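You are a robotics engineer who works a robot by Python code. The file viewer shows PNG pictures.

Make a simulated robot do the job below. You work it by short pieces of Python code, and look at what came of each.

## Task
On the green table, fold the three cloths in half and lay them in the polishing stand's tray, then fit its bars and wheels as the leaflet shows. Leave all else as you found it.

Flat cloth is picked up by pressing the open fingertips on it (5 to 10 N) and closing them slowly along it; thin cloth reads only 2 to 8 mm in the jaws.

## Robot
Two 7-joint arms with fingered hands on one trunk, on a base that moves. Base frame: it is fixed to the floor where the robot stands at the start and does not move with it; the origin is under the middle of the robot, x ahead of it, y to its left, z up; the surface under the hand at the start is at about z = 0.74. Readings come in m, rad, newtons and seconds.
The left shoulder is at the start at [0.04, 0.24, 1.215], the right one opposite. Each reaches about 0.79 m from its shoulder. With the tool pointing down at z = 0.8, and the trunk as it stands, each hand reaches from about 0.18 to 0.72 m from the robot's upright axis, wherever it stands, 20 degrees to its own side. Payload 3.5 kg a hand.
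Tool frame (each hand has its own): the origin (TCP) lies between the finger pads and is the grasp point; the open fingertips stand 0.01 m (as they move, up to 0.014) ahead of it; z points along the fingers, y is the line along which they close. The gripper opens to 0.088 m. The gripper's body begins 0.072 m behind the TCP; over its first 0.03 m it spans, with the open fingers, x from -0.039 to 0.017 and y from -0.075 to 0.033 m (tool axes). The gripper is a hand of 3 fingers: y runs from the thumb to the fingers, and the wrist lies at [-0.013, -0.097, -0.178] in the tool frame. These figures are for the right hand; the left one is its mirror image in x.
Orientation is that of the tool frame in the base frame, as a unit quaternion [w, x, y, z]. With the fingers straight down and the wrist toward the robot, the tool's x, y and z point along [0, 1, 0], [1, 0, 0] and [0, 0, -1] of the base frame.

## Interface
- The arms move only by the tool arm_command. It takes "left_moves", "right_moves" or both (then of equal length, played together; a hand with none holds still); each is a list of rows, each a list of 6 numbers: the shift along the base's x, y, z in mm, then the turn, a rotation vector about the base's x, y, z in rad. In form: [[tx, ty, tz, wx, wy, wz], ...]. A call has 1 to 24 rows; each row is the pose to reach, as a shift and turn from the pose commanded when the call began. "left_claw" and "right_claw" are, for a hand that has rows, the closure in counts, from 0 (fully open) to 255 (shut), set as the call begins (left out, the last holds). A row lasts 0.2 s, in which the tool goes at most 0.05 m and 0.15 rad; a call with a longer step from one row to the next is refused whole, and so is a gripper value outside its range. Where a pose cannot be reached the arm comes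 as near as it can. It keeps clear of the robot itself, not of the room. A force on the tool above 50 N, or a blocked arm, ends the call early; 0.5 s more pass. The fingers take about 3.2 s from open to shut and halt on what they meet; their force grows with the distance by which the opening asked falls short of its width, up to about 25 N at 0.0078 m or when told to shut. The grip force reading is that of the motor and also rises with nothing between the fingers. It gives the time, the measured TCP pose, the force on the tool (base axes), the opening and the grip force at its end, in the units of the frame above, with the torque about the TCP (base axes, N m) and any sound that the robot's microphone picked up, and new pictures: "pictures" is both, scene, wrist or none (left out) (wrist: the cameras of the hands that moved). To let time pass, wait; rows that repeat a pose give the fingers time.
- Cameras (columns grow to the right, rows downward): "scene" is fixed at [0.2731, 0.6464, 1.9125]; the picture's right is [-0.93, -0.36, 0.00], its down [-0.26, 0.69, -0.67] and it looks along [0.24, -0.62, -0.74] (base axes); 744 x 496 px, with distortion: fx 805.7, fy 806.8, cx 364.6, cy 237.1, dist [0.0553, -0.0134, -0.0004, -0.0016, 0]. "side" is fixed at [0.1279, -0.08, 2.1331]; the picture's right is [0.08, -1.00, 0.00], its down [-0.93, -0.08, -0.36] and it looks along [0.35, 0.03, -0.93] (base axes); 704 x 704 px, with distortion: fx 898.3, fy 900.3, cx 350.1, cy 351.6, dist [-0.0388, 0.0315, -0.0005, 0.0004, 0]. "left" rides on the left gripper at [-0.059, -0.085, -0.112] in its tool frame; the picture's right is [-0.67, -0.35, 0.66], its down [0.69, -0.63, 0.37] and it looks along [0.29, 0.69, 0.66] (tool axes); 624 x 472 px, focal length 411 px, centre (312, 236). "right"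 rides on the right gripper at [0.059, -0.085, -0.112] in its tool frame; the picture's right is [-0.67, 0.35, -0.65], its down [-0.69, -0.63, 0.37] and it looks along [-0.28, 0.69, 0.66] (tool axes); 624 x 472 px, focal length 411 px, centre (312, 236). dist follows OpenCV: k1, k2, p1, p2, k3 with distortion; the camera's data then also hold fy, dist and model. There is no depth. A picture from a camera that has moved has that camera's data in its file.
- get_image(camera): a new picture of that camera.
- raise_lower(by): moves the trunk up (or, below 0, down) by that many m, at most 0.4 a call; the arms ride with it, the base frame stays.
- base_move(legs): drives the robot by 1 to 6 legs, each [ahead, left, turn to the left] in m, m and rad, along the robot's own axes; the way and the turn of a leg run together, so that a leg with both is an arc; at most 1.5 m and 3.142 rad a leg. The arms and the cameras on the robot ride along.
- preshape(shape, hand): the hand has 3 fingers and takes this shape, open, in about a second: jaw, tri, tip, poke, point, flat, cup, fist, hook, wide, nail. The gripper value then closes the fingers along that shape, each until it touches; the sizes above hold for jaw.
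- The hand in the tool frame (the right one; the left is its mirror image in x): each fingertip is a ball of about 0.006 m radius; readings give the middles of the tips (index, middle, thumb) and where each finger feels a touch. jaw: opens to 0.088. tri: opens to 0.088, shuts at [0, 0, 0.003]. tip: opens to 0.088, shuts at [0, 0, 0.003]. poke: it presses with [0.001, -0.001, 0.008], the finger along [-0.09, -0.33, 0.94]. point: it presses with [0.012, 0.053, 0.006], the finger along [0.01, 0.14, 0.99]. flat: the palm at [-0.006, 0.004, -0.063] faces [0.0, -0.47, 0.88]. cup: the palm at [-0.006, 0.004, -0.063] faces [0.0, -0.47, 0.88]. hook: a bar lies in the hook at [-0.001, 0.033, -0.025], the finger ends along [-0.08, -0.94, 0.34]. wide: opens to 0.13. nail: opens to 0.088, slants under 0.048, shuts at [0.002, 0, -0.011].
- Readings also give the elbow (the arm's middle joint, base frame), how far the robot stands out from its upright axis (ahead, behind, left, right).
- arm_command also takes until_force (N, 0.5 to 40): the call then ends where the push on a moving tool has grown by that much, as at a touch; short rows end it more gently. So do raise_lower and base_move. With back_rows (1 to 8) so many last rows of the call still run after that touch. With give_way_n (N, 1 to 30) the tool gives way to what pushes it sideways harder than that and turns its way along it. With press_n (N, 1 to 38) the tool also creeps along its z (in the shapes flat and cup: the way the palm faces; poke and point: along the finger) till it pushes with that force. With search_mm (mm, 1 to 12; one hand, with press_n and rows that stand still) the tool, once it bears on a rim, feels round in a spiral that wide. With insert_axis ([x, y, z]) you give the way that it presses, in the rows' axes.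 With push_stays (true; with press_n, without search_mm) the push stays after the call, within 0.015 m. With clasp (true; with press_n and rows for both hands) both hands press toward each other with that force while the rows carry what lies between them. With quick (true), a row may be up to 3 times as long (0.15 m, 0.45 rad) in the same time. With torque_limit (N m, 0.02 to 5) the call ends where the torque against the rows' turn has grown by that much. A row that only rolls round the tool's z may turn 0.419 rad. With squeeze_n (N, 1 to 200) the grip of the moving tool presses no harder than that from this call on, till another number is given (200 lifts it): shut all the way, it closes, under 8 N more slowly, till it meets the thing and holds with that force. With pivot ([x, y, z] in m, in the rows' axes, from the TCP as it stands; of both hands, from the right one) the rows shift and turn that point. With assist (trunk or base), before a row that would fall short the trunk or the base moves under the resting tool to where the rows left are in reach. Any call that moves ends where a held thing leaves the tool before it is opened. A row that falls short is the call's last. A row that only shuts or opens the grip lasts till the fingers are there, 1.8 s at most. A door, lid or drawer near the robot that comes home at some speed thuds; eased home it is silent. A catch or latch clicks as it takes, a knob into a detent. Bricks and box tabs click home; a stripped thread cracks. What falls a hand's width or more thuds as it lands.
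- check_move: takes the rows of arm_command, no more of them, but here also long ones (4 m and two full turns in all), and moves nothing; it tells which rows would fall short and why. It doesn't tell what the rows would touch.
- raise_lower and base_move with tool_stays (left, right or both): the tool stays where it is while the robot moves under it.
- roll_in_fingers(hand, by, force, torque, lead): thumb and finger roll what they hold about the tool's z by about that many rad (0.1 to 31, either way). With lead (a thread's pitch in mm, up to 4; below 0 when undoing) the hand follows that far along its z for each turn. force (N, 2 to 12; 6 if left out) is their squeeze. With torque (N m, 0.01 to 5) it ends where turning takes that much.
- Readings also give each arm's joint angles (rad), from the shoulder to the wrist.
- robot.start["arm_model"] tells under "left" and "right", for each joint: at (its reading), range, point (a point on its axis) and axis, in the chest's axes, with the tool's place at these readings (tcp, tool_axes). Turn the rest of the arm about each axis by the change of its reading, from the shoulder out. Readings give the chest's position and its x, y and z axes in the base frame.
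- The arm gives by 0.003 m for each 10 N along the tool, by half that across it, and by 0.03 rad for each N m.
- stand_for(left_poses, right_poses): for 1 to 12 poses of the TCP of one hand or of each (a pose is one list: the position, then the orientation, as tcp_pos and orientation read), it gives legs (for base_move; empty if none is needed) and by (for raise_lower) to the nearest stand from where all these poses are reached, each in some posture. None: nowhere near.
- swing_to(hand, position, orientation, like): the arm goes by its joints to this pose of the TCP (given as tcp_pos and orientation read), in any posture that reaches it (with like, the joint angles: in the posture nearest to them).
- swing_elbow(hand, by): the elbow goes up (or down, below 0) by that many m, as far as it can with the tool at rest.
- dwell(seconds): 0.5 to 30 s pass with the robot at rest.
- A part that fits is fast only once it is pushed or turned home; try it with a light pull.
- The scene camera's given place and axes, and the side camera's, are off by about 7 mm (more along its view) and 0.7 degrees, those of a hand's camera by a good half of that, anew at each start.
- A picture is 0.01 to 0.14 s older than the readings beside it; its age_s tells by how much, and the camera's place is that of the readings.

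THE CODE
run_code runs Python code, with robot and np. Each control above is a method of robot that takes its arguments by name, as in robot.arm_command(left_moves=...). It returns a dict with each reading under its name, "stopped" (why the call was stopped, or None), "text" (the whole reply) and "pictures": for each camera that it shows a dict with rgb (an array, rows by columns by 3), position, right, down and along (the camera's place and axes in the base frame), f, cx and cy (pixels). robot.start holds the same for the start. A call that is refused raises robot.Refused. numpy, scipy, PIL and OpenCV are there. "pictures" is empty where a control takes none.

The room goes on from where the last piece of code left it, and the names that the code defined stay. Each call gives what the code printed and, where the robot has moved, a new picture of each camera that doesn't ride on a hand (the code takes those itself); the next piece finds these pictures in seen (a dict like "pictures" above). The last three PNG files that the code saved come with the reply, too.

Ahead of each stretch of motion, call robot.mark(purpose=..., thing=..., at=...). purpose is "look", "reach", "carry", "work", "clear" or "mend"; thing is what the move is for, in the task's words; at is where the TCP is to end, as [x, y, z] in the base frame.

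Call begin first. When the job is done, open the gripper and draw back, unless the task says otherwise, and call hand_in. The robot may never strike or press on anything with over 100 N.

Request:
begin()

```text
The code runs in /workdir/runs/start0.
time: 0.0
left_tcp_pos: [0.4439, 0.1041, 0.972]
left_orientation: [-0.001, 0.707, 0.707, 0.0]
left_force: [0.0, 0.0, 0.0]
left_wrist_torque: [0.0, 0.0, 0.0]
left_width: 0.0876
left_grip_force: 0.1
left_shape: jaw
left_fingertips: [[-0.0047, 0.0486, 0.002], [0.0095, 0.0495, 0.003], [-0.0005, -0.0495, 0.0008]]
left_joint angles: [0.426, -0.155, -0.206, 2.131, 0.599, -2.356, 1.063]
left_elbow: [0.157, 0.177, 0.943]
right_tcp_pos: [0.4079, -0.3122, 0.9645]
right_orientation: [0.0, 0.707, 0.707, 0.0]
right_force: [0.0, 0.0, 0.0]
right_wrist_torque: [0.0, 0.0, 0.0]
right_width: 0.0876
right_grip_force: 0.1
right_shape: jaw
right_fingertips: [[0.0042, 0.0498, 0.0018], [-0.0095, 0.0497, 0.003], [-0.0001, -0.0499, 0.001]]
right_joint angles: [0.168, 0.803, 0.002, 2.293, 1.251, -1.92, 1.154]
right_elbow: [0.093, -0.455, 1.008]
trunk travel left (down, up): [-0.291, 0.164]
robot x, y, heading: [0.0001, 0.0001, -0.003]
stands out: [0.51, 0.23, 0.31, 0.53]
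chest position: [-0.006, -0.0014, 1.2154]
chest axes: [[0.9973, 0.0001, -0.0741], [0.0, 1.0, 0.0012], [0.0741, -0.0012, 0.9973]]
at 0 s; pictures: scene, side
```

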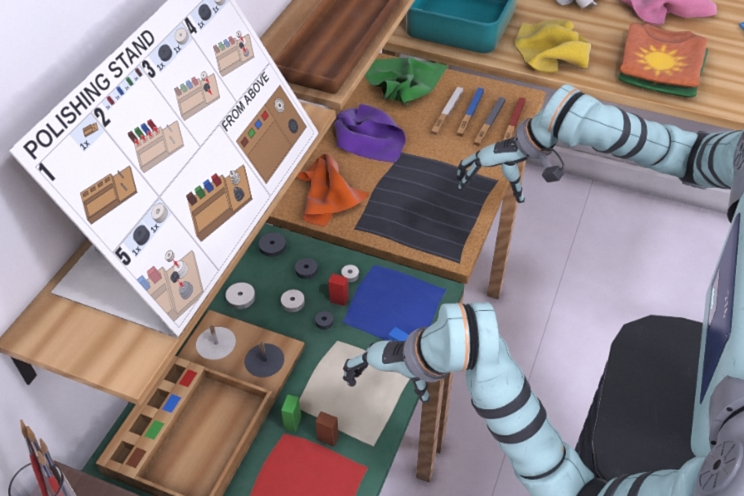

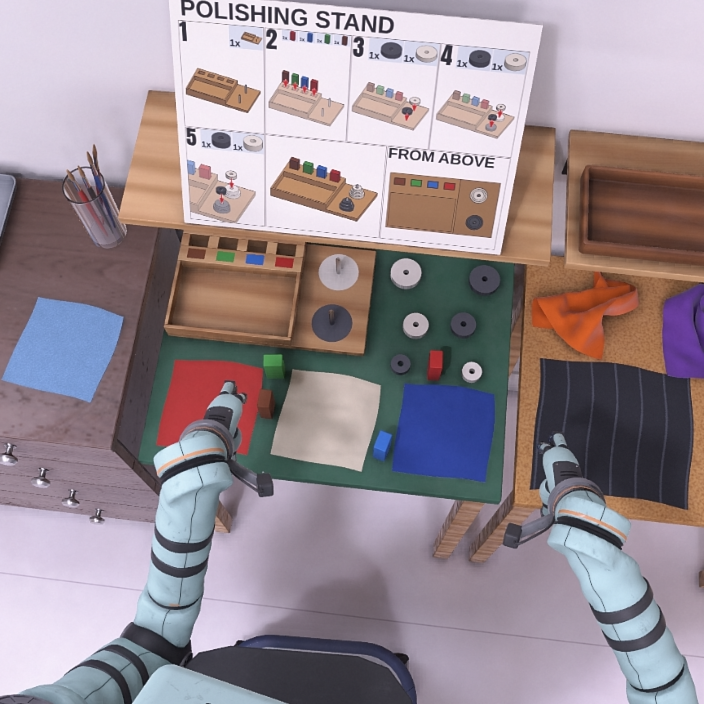

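```python
import numpy as np, cv2
from PIL import Image
print(robot.start.keys())
for k,v in robot.start.items():
    if k not in('pictures','text'): print(k,v)
P=robot.start['pictures']
for c in P:
    print(c,{k:v for k,v in P[c].items() if k!='rgb'})
def crop(img,x0,y0,x1,y1,s,name):
    im=Image.fromarray(img[y0:y1,x0:x1]).resize(((x1-x0)*s,(y1-y0)*s),Image.LANCZOS); im.save(name)
crop(P['side']['rgb'],165,0,555,260,4,'a.png')
crop(P['scene']['rgb'],0,0,330,340,4,'b.png')
crop(P['side']['rgb'],130,220,530,510,4,'c.png')
```

```text
dict_keys(['stopped', 'text', 'time', 'left_tcp_pos', 'left_orientation', 'left_force', 'left_wrist_torque', 'left_width', 'left_grip_force', 'left_shape', 'left_fingertips', 'left_joint angles', 'left_elbow', 'right_tcp_pos', 'right_orientation', 'right_force', 'right_wrist_torque', 'right_width', 'right_grip_force', 'right_shape', 'right_fingertips', 'right_joint angles', 'right_elbow', 'trunk travel left (down, up)', 'robot x, y, heading', 'stands out', 'chest position', 'chest axes', 'pictures', 'arm_model'])
stopped None
time 0.0
left_tcp_pos [0.4439, 0.1041, 0.972]
left_orientation [-0.001, 0.707, 0.707, 0.0]
left_force [0.0, 0.0, 0.0]
left_wrist_torque [0.0, 0.0, 0.0]
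left_width 0.0876
left_grip_force 0.1
left_shape jaw
left_fingertips [[-0.0047, 0.0486, 0.002], [0.0095, 0.0495, 0.003], [-0.0005, -0.0495, 0.0008]]
left_joint angles [0.426, -0.155, -0.206, 2.131, 0.599, -2.356, 1.063]
left_elbow [0.157, 0.177, 0.943]
right_tcp_pos [0.4079, -0.3122, 0.9645]
right_orientation [0.0, 0.707, 0.707, 0.0]
right_force [0.0, 0.0, 0.0]
right_wrist_torque [0.0, 0.0, 0.0]
right_width 0.0876
right_grip_force 0.1
right_shape jaw
right_fingertips [[0.0042, 0.0498, 0.0018], [-0.0095, 0.0497, 0.003], [-0.0001, -0.0499, 0.001]]
right_joint angles [0.168, 0.803, 0.002, 2.293, 1.251, -1.92, 1.154]
right_elbow [0.093, -0.455, 1.008]
trunk travel left (down, up) [-0.291, 0.164]
robot x, y, heading [0.0001, 0.0001, -0.003]
stands out [0.51, 0.23, 0.31, 0.53]
chest position [-0.006, -0.0014, 1.2154]
chest axes [[0.9973, 0.0001, -0.0741], [0.0, 1.0, 0.0012], [0.0741, -0.0012, 0.9973]]
arm_model {'left': {'at': [0.42534, -0.15533, -0.20543, 2.13175, 0.59882, -2.35637, 1.06221], 'range': [[-1.15192, 2.96706], [-0.40143, 2.56563], [-2.56563, 2.56563], [0.03491, 2.51327], [-2.86234, 2.86234], [-2.86234, 2.86234], [-3.00197, 3.00197]], 'point': [[0.0378, 0.1744, 0.0009], [0.0461, 0.2413, 0.0025], [0.0797, 0.2251, -0.0798], [0.1828, 0.1781, -0.2598], [0.253, 0.1529, -0.1996], [0.3551, 0.1191, -0.0376], [0.3914, 0.1191, -0.079]], 'axis': [[0.0004, -0.9557, -0.2944], [0.9102, -0.1215, 0.3959], [-0.3721, 0.1794, 0.9107], [-0.3635, -0.9309, 0.0348], [-0.5251, 0.1739, -0.8331], [-0.8983, -0.4221, -0.1222], [-0.6593, 0.0002, 0.7519]], 'slides': [False, False, False, False, False, False, False], 'tcp': [0.4649, 0.1063, -0.2078], 'tool_axes': [[-0.0004, 1.0, -0.0007], [0.9973, 0.0004, 0.074], [0.074, -0.0006, -0.9973]]}, 'right': {'at': [0.16755, 0.8032, 0.00209, 2.29266, 1.25175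, -1.92039, 1.15454], 'range': [[-1.15192, 2.96706], [-0.40143, 2.56563], [-2.56563, 2.56563], [0.03491, 2.51327], [-2.86234, 2.86234], [-2.86234, 2.86234], [-3.00197, 3.00197]], 'point': [[0.0378, -0.1716, 0.0013], [0.0411, -0.2389, 0.0016], [0.0544, -0.3037, -0.0599], [0.1139, -0.4534, -0.1989], [0.1947, -0.4214, -0.1583], [0.3196, -0.3223, -0.047], [0.3559, -0.3224, -0.0883]], 'axis': [[-0.0006, -0.955, 0.2966], [-0.9857, -0.0494, -0.1609], [0.1471, -0.7168, -0.6816], [-0.0837, -0.6957, 0.7135], [0.6425, 0.5096, 0.5723], [0.9249, -0.3503, 0.1475], [0.66, -0.0016, -0.7513]], 'slides': [False, False, False, False, False, False, False], 'tcp': [0.4295, -0.31, -0.2171], 'tool_axes': [[0.0005, 1.0, -0.0017], [0.9972, -0.0003, 0.075], [0.075, -0.0018, -0.9972]]}}
scene {'position': array([0.2731, 0.6464, 1.9125]), 'right': array([-0.9344, -0.3563,  0.    ]), 'down': array([-0.2649,  0.6947, -0.6688]), 'along': array([ 0.2383, -0.6249, -0.7435]), 'f': 805.7, 'cx': 364.6, 'cy': 237.1, 'fy': 806.8, 'dist': array([ 0.0553, -0.0134, -0.0004, -0.0016,  0.    ]), 'model': 'radial', 'age_s': 0.033}
right {'position': array([ 0.3237, -0.2534,  1.0773]), 'right': array([ 0.3464, -0.6709,  0.6557]), 'down': array([-0.6308, -0.6839, -0.3664]), 'along': array([ 0.6943, -0.2867, -0.6602]), 'f': 411.2, 'cx': 312.0, 'cy': 236.0, 'age_s': 0.039}
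left {'position': array([0.3593, 0.0439, 1.0859]), 'right': array([-0.3499, -0.6685, -0.6563]), 'down': array([-0.6284,  0.687 , -0.3648]), 'along': array([ 0.6947,  0.2849, -0.6604]), 'f': 411.2, 'cx': 312.0, 'cy': 236.0, 'age_s': 0.043}
side {'position': array([ 0.1279, -0.08  ,  2.1331]), 'right': array([ 0.0842, -0.9964,  0.    ]), 'down': array([-0.9315, -0.0787, -0.3551]), 'along': array([ 0.3538,  0.0299, -0.9348]), 'f': 898.3, 'cx': 350.1, 'cy': 351.6, 'fy': 900.3, 'dist': array([-0.0388,  0.0315, -0.0005,  0.0004,  0.    ]), 'model': 'radial', 'age_s': 0.027}
at 0 s; pictures: a.png, b.png, c.png
```

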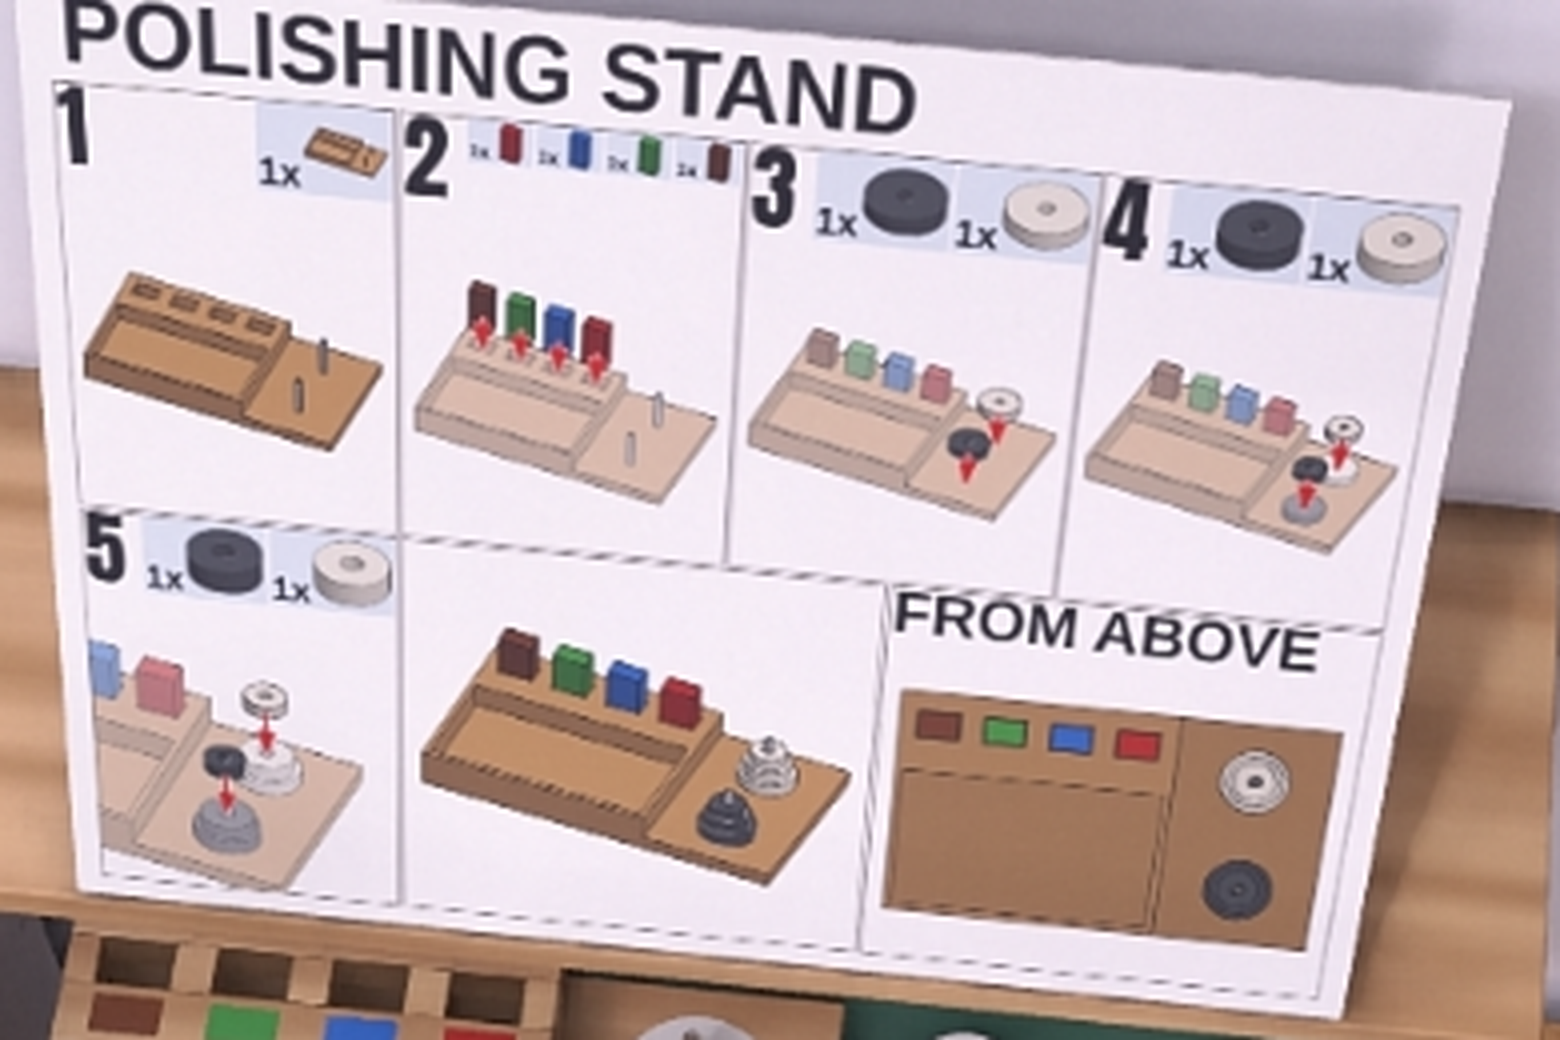

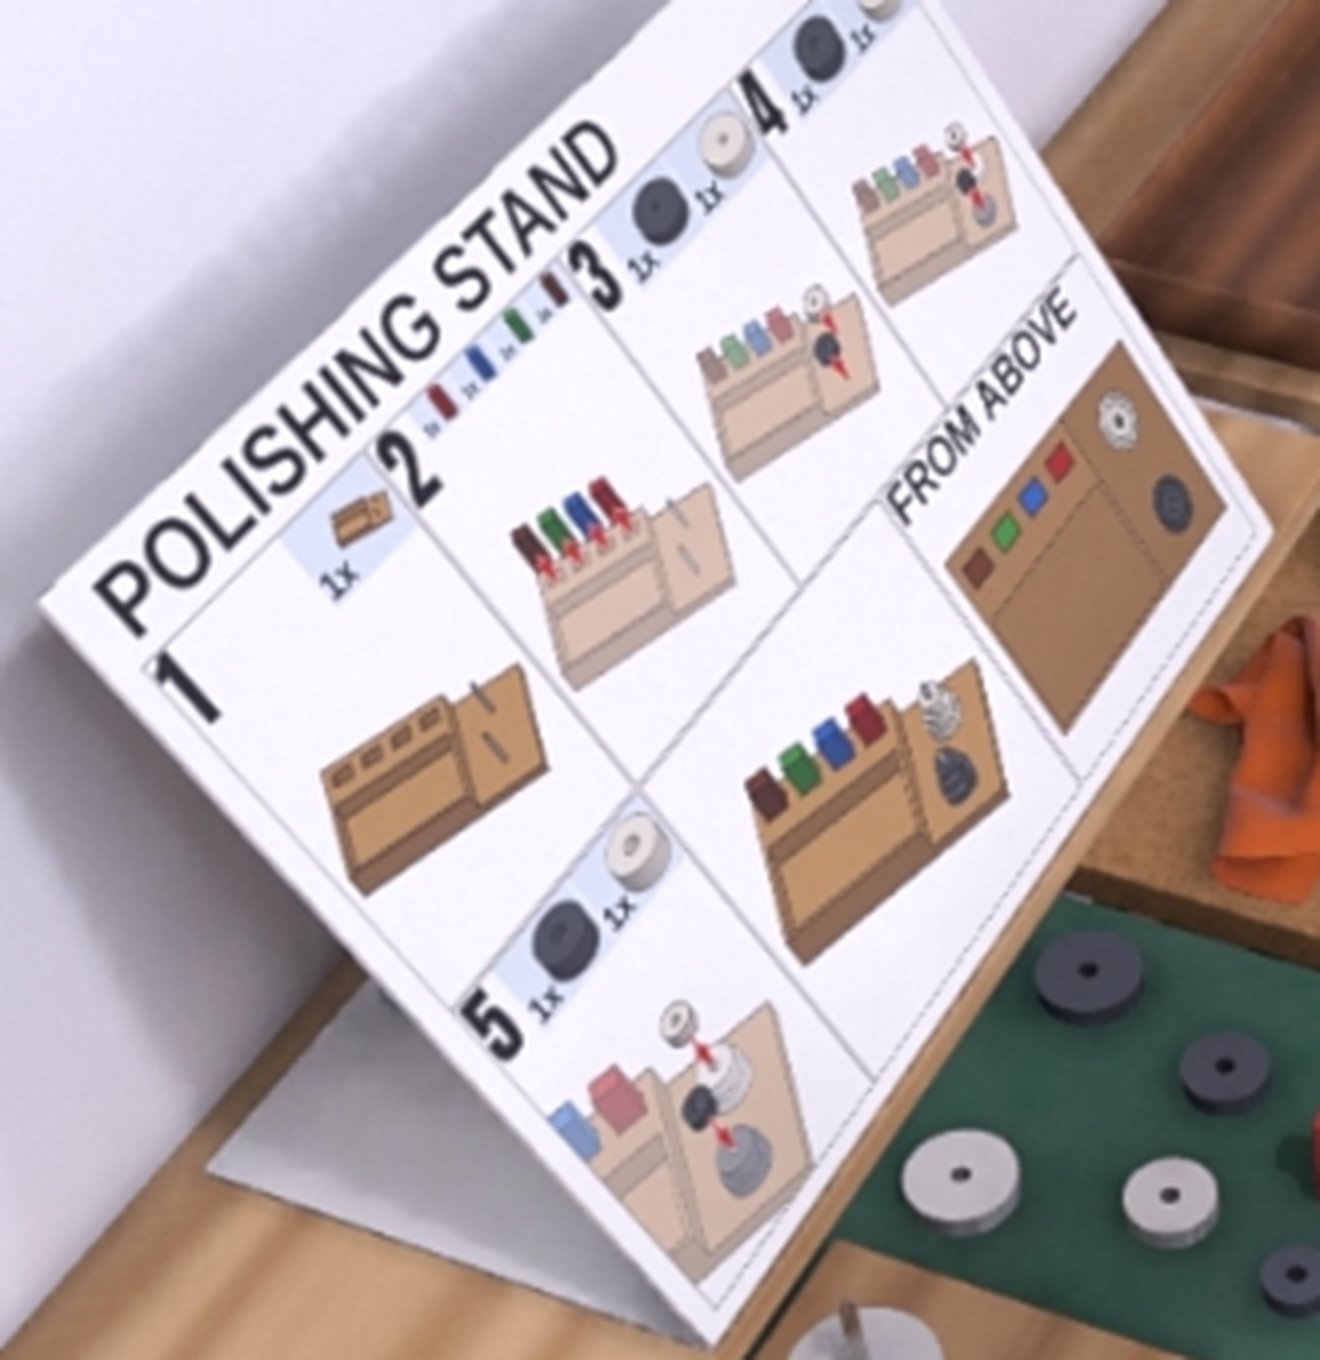

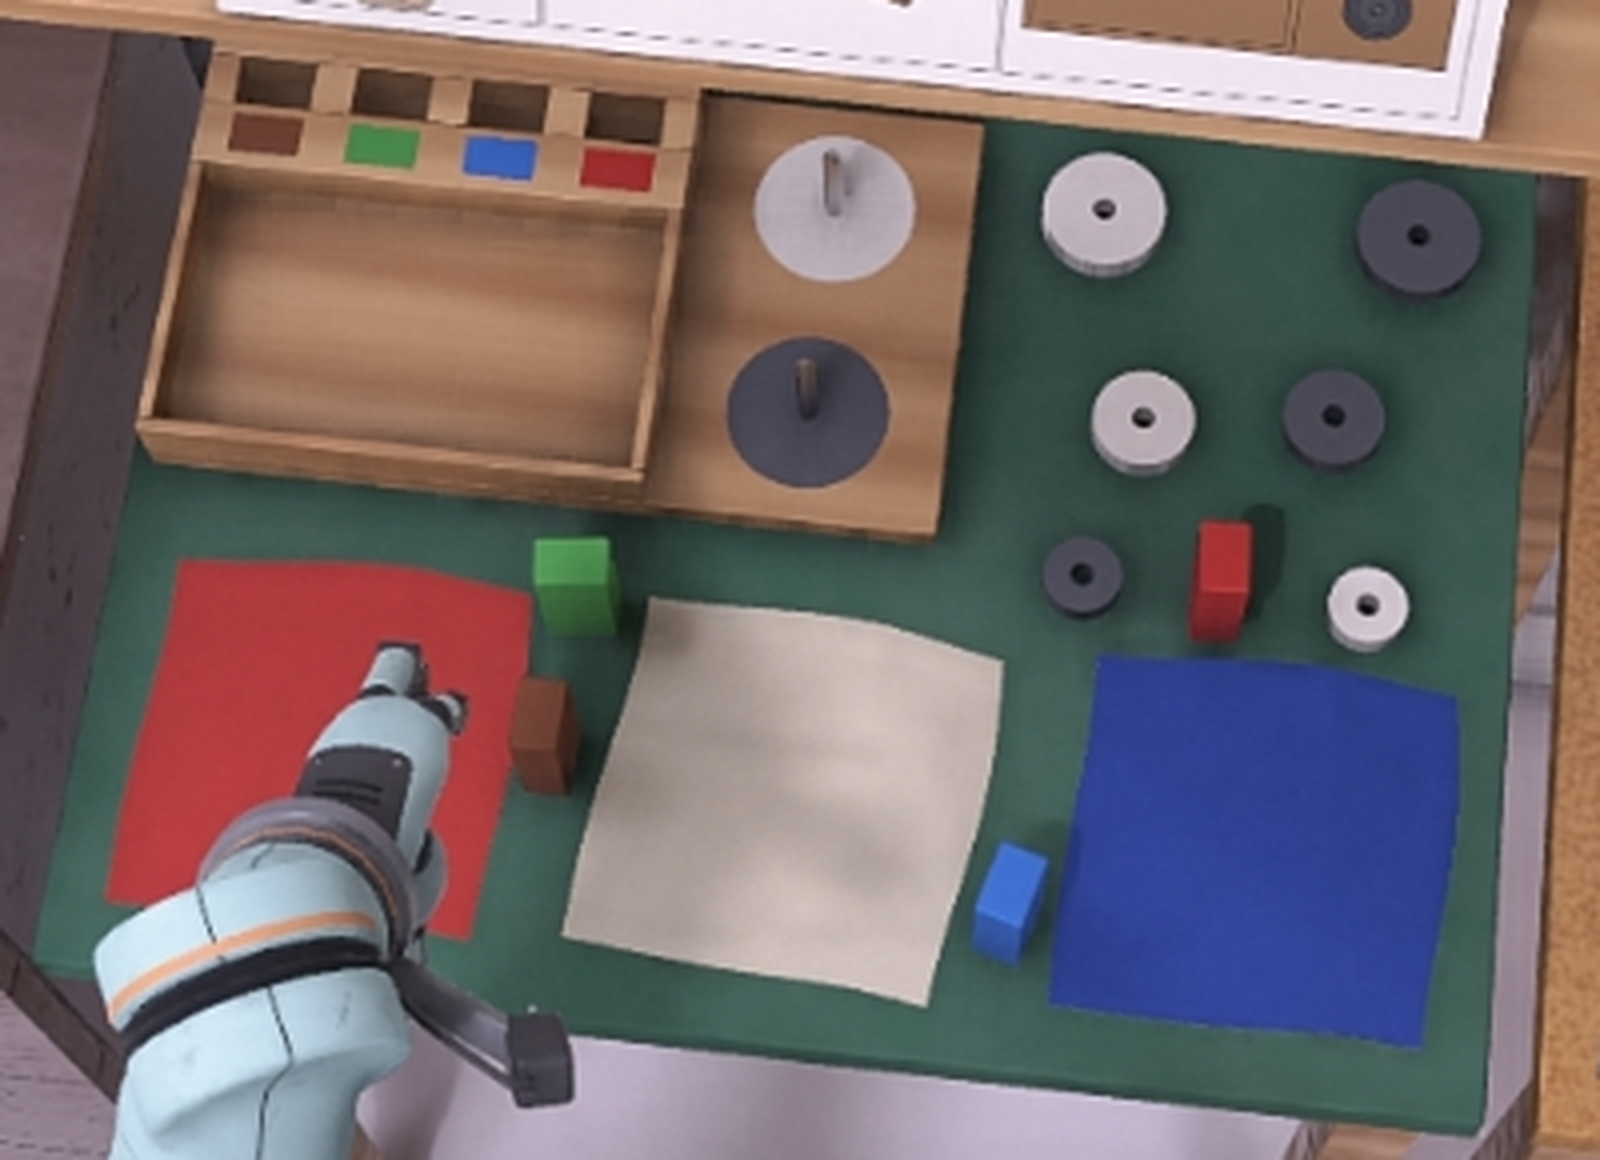

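```python
crop(P['scene']['rgb'],80,215,470,496,4,'a.png')
crop(P['left']['rgb'],0,0,624,472,2,'b.png')
crop(P['right']['rgb'],0,0,624,472,2,'c.png')
```

```text
at 0 s; pictures: a.png, b.png, c.png
```

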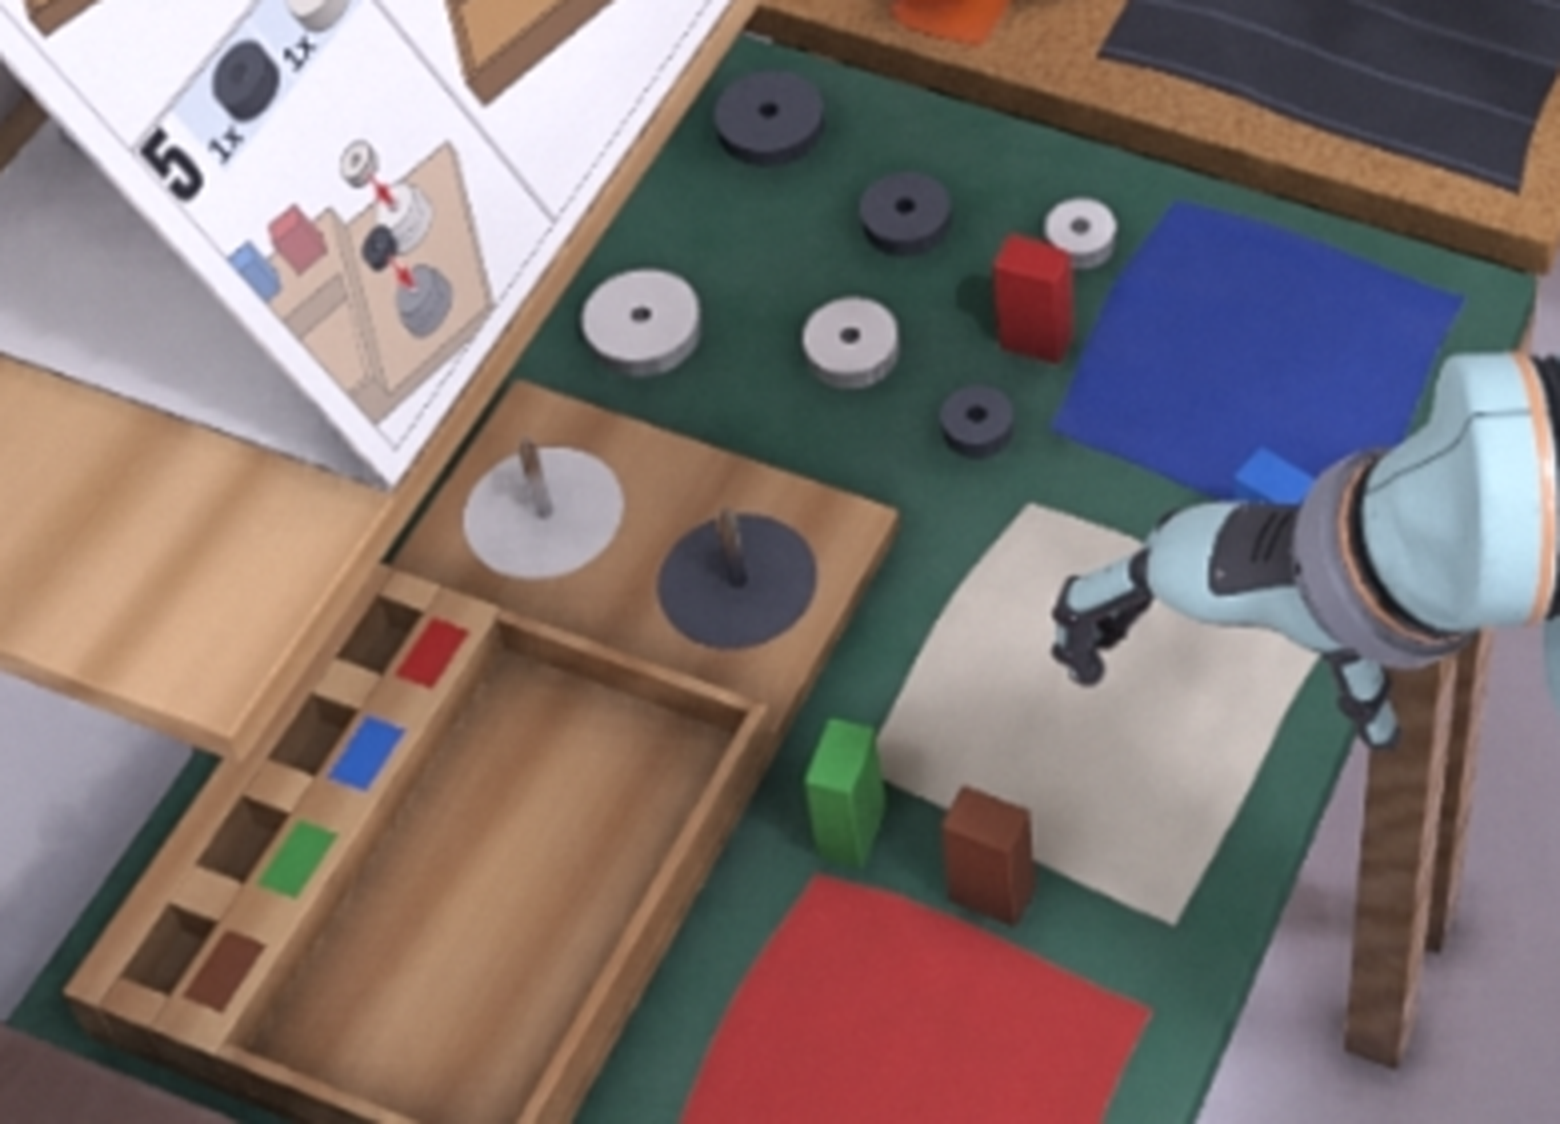

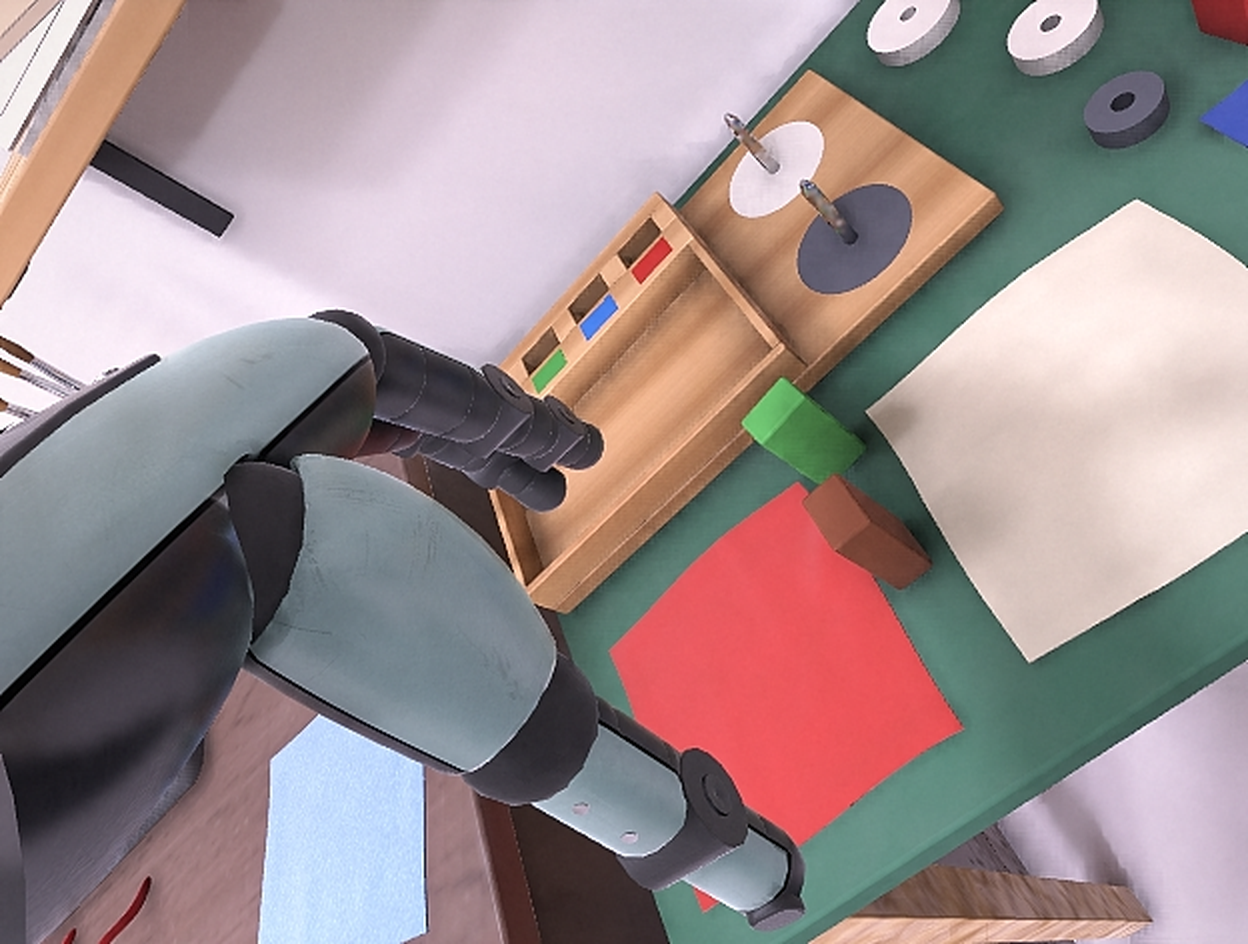

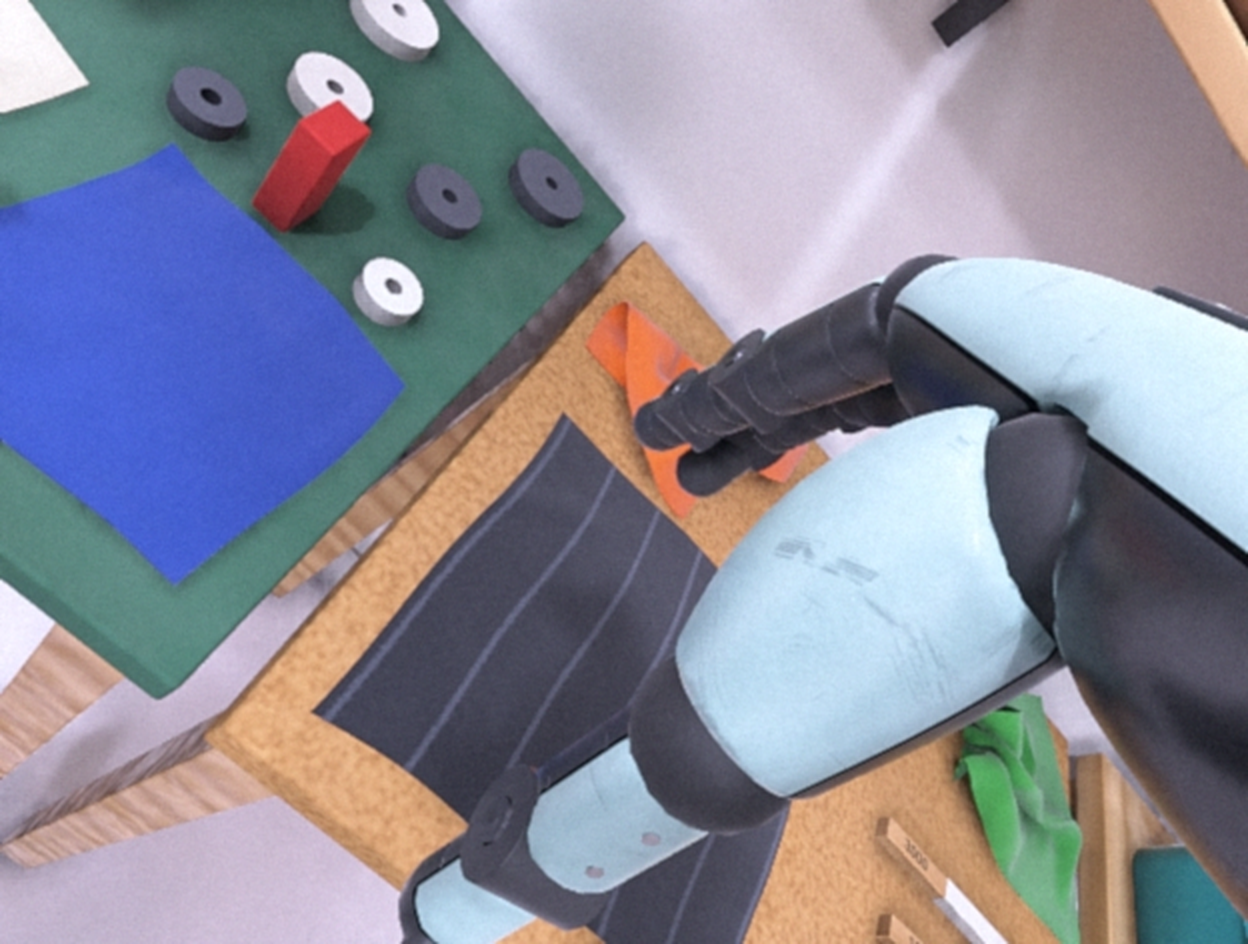

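```python
from scipy.spatial.transform import Rotation as Rot
from scipy.optimize import least_squares
def getimg(c,n=1):
    ims=[];
    for i in range(n):
        r=robot.get_image(camera=c)
        p=r['pictures'][c] if 'pictures' in r else r
        ims.append(p['rgb'].astype(float))
    p=dict(p); p['rgb']=np.clip(np.mean(ims,0)+.5,0,255).astype(np.uint8); return p
S0={c:getimg(c,6) for c in ['scene','side','left','right']}
def camR(p):
    M=np.array([p['right'],p['down'],p['along']],float); U,_,V=np.linalg.svd(M); return U@V
def mk(p,d=None):
    R=camR(p); t=np.array(p['position'],float)
    if d is not None:
        t=t+R.T@d[:3]; R=Rot.from_rotvec(d[3:6]).as_matrix()@R
    return dict(R=R,t=t,K=np.array([[p['f'],0,p['cx']],[0,p.get('fy',p['f']),p['cy']],[0,0,1]]),dist=np.array(p.get('dist',np.zeros(5)),float),rgb=p.get('rgb'))
def proj(c,X):
    X=np.asarray(X,float); q=(X-c['t'])@c['R'].T
    x=q[...,0]/q[...,2]; y=q[...,1]/q[...,2]; k1,k2,p1,p2,k3=c['dist']; r2=x*x+y*y; g=1+k1*r2+k2*r2*r2+k3*r2**3
    xd=x*g+2*p1*x*y+p2*(r2+2*x*x); yd=y*g+p1*(r2+2*y*y)+2*p2*x*y
    return np.stack([c['K'][0,0]*xd+c['K'][0,2],c['K'][1,1]*yd+c['K'][1,2]],-1)
def ray(c,uv):
    n=cv2.undistortPoints(np.array(uv,float).reshape(-1,1,2),c['K'],c['dist']).reshape(-1,2)
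    d=np.c_[n,np.ones(len(n))]@c['R']; d/=np.linalg.norm(d,axis=1)[:,None]; return d if np.ndim(uv)>1 else d[0]
def onz(c,uv,z):
    d=ray(c,uv); s=(z-c['t'][2])/d[...,2]; return c['t']+d*np.asarray(s)[...,None]
def tri(obs):
    A=np.zeros((3,3));b=np.zeros(3)
    for c,uv in obs:
        d=ray(c,uv); M=np.eye(3)-np.outer(d,d); A+=M;b+=M@c['t']
    return np.linalg.solve(A,b)
raw={'side':((130,220,4),dict(WL=(1104,209),DL=(1418,236),WM=(1143,417),DM=(1333,415),DS=(1082,574),WS=(1367,605),bFL=(1099,656),bFR=(1456,697),bNR=(1421,1048),bNL=(1050,1003),cFL=(650,597),cFR=(1003,661),cNR=(927,1007),cNL=(562,936),rFL=(179,560),rFR=(531,597),rNR=(470,939),rNL=(105,899),pNR=(938,534),pFR=(984,124),pbr=(266,133),pg=(382,146),pb=(500,158),pr=(618,171))),
'scene':((80,215,4),dict(WL=(641,314),DL=(768,109),WM=(850,335),DM=(905,205),DS=(976,413),WS=(1080,226),bFL=(1054,428),bFR=(1178,201),bNR=(1466,297),cFR=(1031,503),cNL=(1176,925),rFR=(817,875),rNR=(1153,1013),pNR=(898,512),pFR=(519,379),pr=(432,653),pb=(367,754),pg=(297,858),pbr=(225,971))),
'left':((0,0,2),dict(WL=(908,14),WM=(1050,22),DS=(1122,101),bFL=(1201,119),cFL=(866,411),cFR=(1137,200),cNL=(1030,662),rFL=(609,652),rFR=(800,483),rNR=(963,730),rNL=(704,911),pNR=(998,195),pFR=(809,70),pr=(652,259),pb=(598,316),pg=(548,371))),
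'right':((0,0,2),dict(WL=(399,10),WM=(335,87),DS=(210,96),DM=(449,196),DL=(551,183),WS=(393,286),bFL=(174,144),bFR=(405,385),bNR=(177,586),cFR=(89,84)))}
OBS=[]
for c,((x0,y0,s),d) in raw.items():
    for k,(X,Y) in d.items(): OBS.append((c,k,np.array([x0+X/s,y0+Y/s])))
cn=['scene','side','left','right']
names=[k for k in raw['side'][1] if sum(o[1]==k for o in OBS)>1]
C0={c:mk(S0[c]) for c in cn}
X0={k:tri([(C0[c],uv) for c,kk,uv in OBS if kk==k]) for k in names}
def res(v):
    D={c:v[6*i:6*i+6] for i,c in enumerate(cn)}; C={c:mk(S0[c],D[c]) for c in cn}; X=dict(zip(names,v[24:].reshape(-1,3)))
    r=[(proj(C[c],X[k])-uv)/0.4 for c,k,uv in OBS if k in X]
    for c in cn:
        s=1 if c in('scene','side') else .55
        r.append(D[c][:3]/(np.array([.004,.004,.007])*s)); r.append(D[c][3:]/(.007*s))
    return np.concatenate(r)
sol=least_squares(res,np.r_[np.zeros(24),np.concatenate([X0[k] for k in names])],loss='soft_l1',x_scale=.001)
D={c:sol.x[6*i:6*i+6] for i,c in enumerate(cn)}; C={c:mk(S0[c],D[c]) for c in cn}; X=dict(zip(names,sol.x[24:].reshape(-1,3)))
np.set_printoptions(precision=4,suppress=True,linewidth=150)
for c in cn: print(c,D[c])
for k in names: print(k,X0[k],X[k],[ (c,np.round(proj(C[c],X[k])-uv,1).tolist()) for c,kk,uv in OBS if kk==k])
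print(robot.start['text'][:100])
```

```text
scene [ 0.0007  0.0015 -0.004   0.0002 -0.0022 -0.0089]
side [-0.0004 -0.0008  0.0043 -0.0019  0.0015 -0.0059]
left [ 0.0001  0.0003 -0.0077  0.0025  0.0004  0.0012]
right [ 0.0004 -0.0003  0.0054  0.0012 -0.0002 -0.0005]
WL [ 0.8014 -0.1147  0.7593] [ 0.8017 -0.116   0.7589] [('side', [-0.0, 0.0]), ('scene', [0.1, -0.1]), ('left', [-0.2, -0.0]), ('right', [-0.0, 0.1])]
DL [ 0.801  -0.2484  0.7587] [ 0.7997 -0.2485  0.7594] [('side', [-0.0, -0.2]), ('scene', [0.2, -0.1]), ('right', [-0.1, 0.0])]
WM [ 0.7081 -0.1364  0.7594] [ 0.7079 -0.1377  0.7593] [('side', [0.1, 0.0]), ('scene', [0.1, -0.2]), ('left', [0.0, 0.3]), ('right', [0.2, -0.1])]
DM [ 0.7154 -0.2158  0.7592] [ 0.7148 -0.2157  0.7593] [('side', [0.0, 0.1]), ('scene', [-0.1, 0.1]), ('right', [0.1, -0.0])]
DS [ 0.6372 -0.1154  0.7603] [ 0.6374 -0.1164  0.7595] [('side', [-0.0, -0.1]), ('scene', [0.3, 0.2]), ('left', [0.2, 0.3]), ('right', [0.5, -0.2])]
WS [ 0.6338 -0.2328  0.7589] [ 0.6332 -0.2322  0.7594] [('side', [-0.1, -0.2]), ('scene', [0.2, 0.0]), ('right', [-0.0, 0.0])]
bFL [ 0.605  -0.1244  0.7539] [ 0.6057 -0.1253  0.7527] [('side', [-0.1, -0.4]), ('scene', [-0.5, -0.1]), ('left', [0.1, -0.2]), ('right', [-0.4, 0.1])]
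bFR [ 0.6004 -0.2713  0.7487] [ 0.5993 -0.2699  0.7505] [('side', [-0.2, 0.1]), ('scene', [-0.2, -0.4]), ('right', [-0.0, 0.1])]
bNR [ 0.4544 -0.2618  0.7511] [ 0.4545 -0.2603  0.7506] [('side', [0.2, 0.1]), ('scene', [0.1, 0.2]), ('right', [0.1, -0.1])]
cFL [0.6089 0.0564 0.7622] [0.6173 0.0581 0.7488] [('side', [0.2, 0.1]), ('left', [-0.1, 0.1])]
cFR [ 0.6    -0.0862  0.7503] [ 0.6008 -0.0871  0.7484] [('side', [0.0, 0.3]), ('scene', [-0.1, 0.2]), ('left', [-0.2, -0.3]), ('right', [-0.1, 0.1])]
cNL [0.4728 0.0772 0.7532] [0.4734 0.0786 0.7498] [('side', [0.1, -0.1]), ('scene', [-0.2, -0.2]), ('left', [0.0, 0.2])]
rFL [0.6109 0.2465 0.7587] [0.6189 0.2538 0.7468] [('side', [-0.0, 0.0]), ('left', [0.0, -0.0])]
rFR [0.6128 0.1058 0.7495] [0.6144 0.107  0.7467] [('side', [0.2, -0.0]), ('scene', [0.3, 0.6]), ('left', [-0.1, -0.2])]
rNR [0.4687 0.1136 0.7516] [0.469  0.1157 0.7485] [('side', [-0.5, 0.3]), ('scene', [0.0, 0.0]), ('left', [0.0, -0.2])]
rNL [0.4714 0.2554 0.7557] [0.4747 0.2621 0.7463] [('side', [0.0, -0.1]), ('left', [0.0, 0.0])]
pNR [ 0.6505 -0.0572  0.7581] [ 0.65   -0.0567  0.759 ] [('side', [-0.1, 0.1]), ('scene', [-0.1, 0.0]), ('left', [0.1, -0.1])]
pFR [ 0.8366 -0.0625  0.7594] [ 0.8358 -0.0623  0.7615] [('side', [-0.3, 0.3]), ('scene', [-0.5, 0.0]), ('left', [0.2, -0.3])]
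pbr [0.7952 0.2355 0.7822] [0.7963 0.2363 0.7859] [('side', [-0.0, 0.2]), ('scene', [-0.1, -0.1])]
pg [0.7928 0.1859 0.7855] [0.7944 0.1868 0.7861] [('side', [0.1, -0.1]), ('scene', [0.1, 0.3]), ('left', [-0.1, -0.2])]
pb [0.7913 0.1364 0.7855] [0.7926 0.137  0.7862] [('side', [0.1, -0.1]), ('scene', [0.0, -0.3]), ('left', [-0.0, 0.3])]
pr [0.7901 0.0867 0.7848] [0.7911 0.0871 0.7855] [('side', [0.2, -0.3]), ('scene', [0.2, -0.1]), ('left', [-0.1, 0.4])]
time: 0.0
left_tcp_pos: [0.4439, 0.1041, 0.972]
left_orientation: [-0.001, 0.707, 0.707, 0.0]
left_f
at 0 s; pictures: none, as the robot has not moved
```

```python
def gcrop(img,x0,y0,x1,y1,s,name,pts=None,step=10):
    im=cv2.resize(img[y0:y1,x0:x1],None,fx=s,fy=s,interpolation=cv2.INTER_CUBIC)
    if pts is not None:
        for p in pts:
            cv2.drawMarker(im,(int(round((p[0]-x0)*s-.5)),int(round((p[1]-y0)*s-.5))),(255,255,0),cv2.MARKER_CROSS,9,1)
    if name: Image.fromarray(im).save(name)
    return im
for nm,a,b in [('shelfFL',(119,220),(139,402)),('leafBL',(184,223),(177,337)),('leafBR',(501,254),(318,133)),('leafTR',(543,25),(222,-10)),('shelfBL',(149,91),(0,349))]:
    Xp=tri([(C['side'],a),(C['scene'],b)]); print(nm,Xp,proj(C['side'],Xp),proj(C['scene'],Xp))
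gcrop(S0['side']['rgb'],160,222,390,362,7,'a.png')
gcrop(S0['scene']['rgb'],85,300,315,496,6,'b.png')
gcrop(S0['left']['rgb'],235,20,510,320,4,'c.png')
```

```text
shelfFL [0.6958 0.2795 1.0739] [119.036  219.5032] [139.4804 402.2993]
leafBL [0.6932 0.189  1.0848] [184.0984 221.6859] [178.1845 337.7542]
leafBR [ 0.6793 -0.2292  1.0834] [501.057  253.5197] [318.3293 133.2307]
leafTR [ 0.8312 -0.2371  1.31  ] [540.977   41.7821] [212.1464 -19.5337]
shelfBL [0.8994 0.2719 1.0748] [149.0111  93.4026] [ -2.3709 347.5184]
at 0 s; pictures: a.png, b.png, c.png
```

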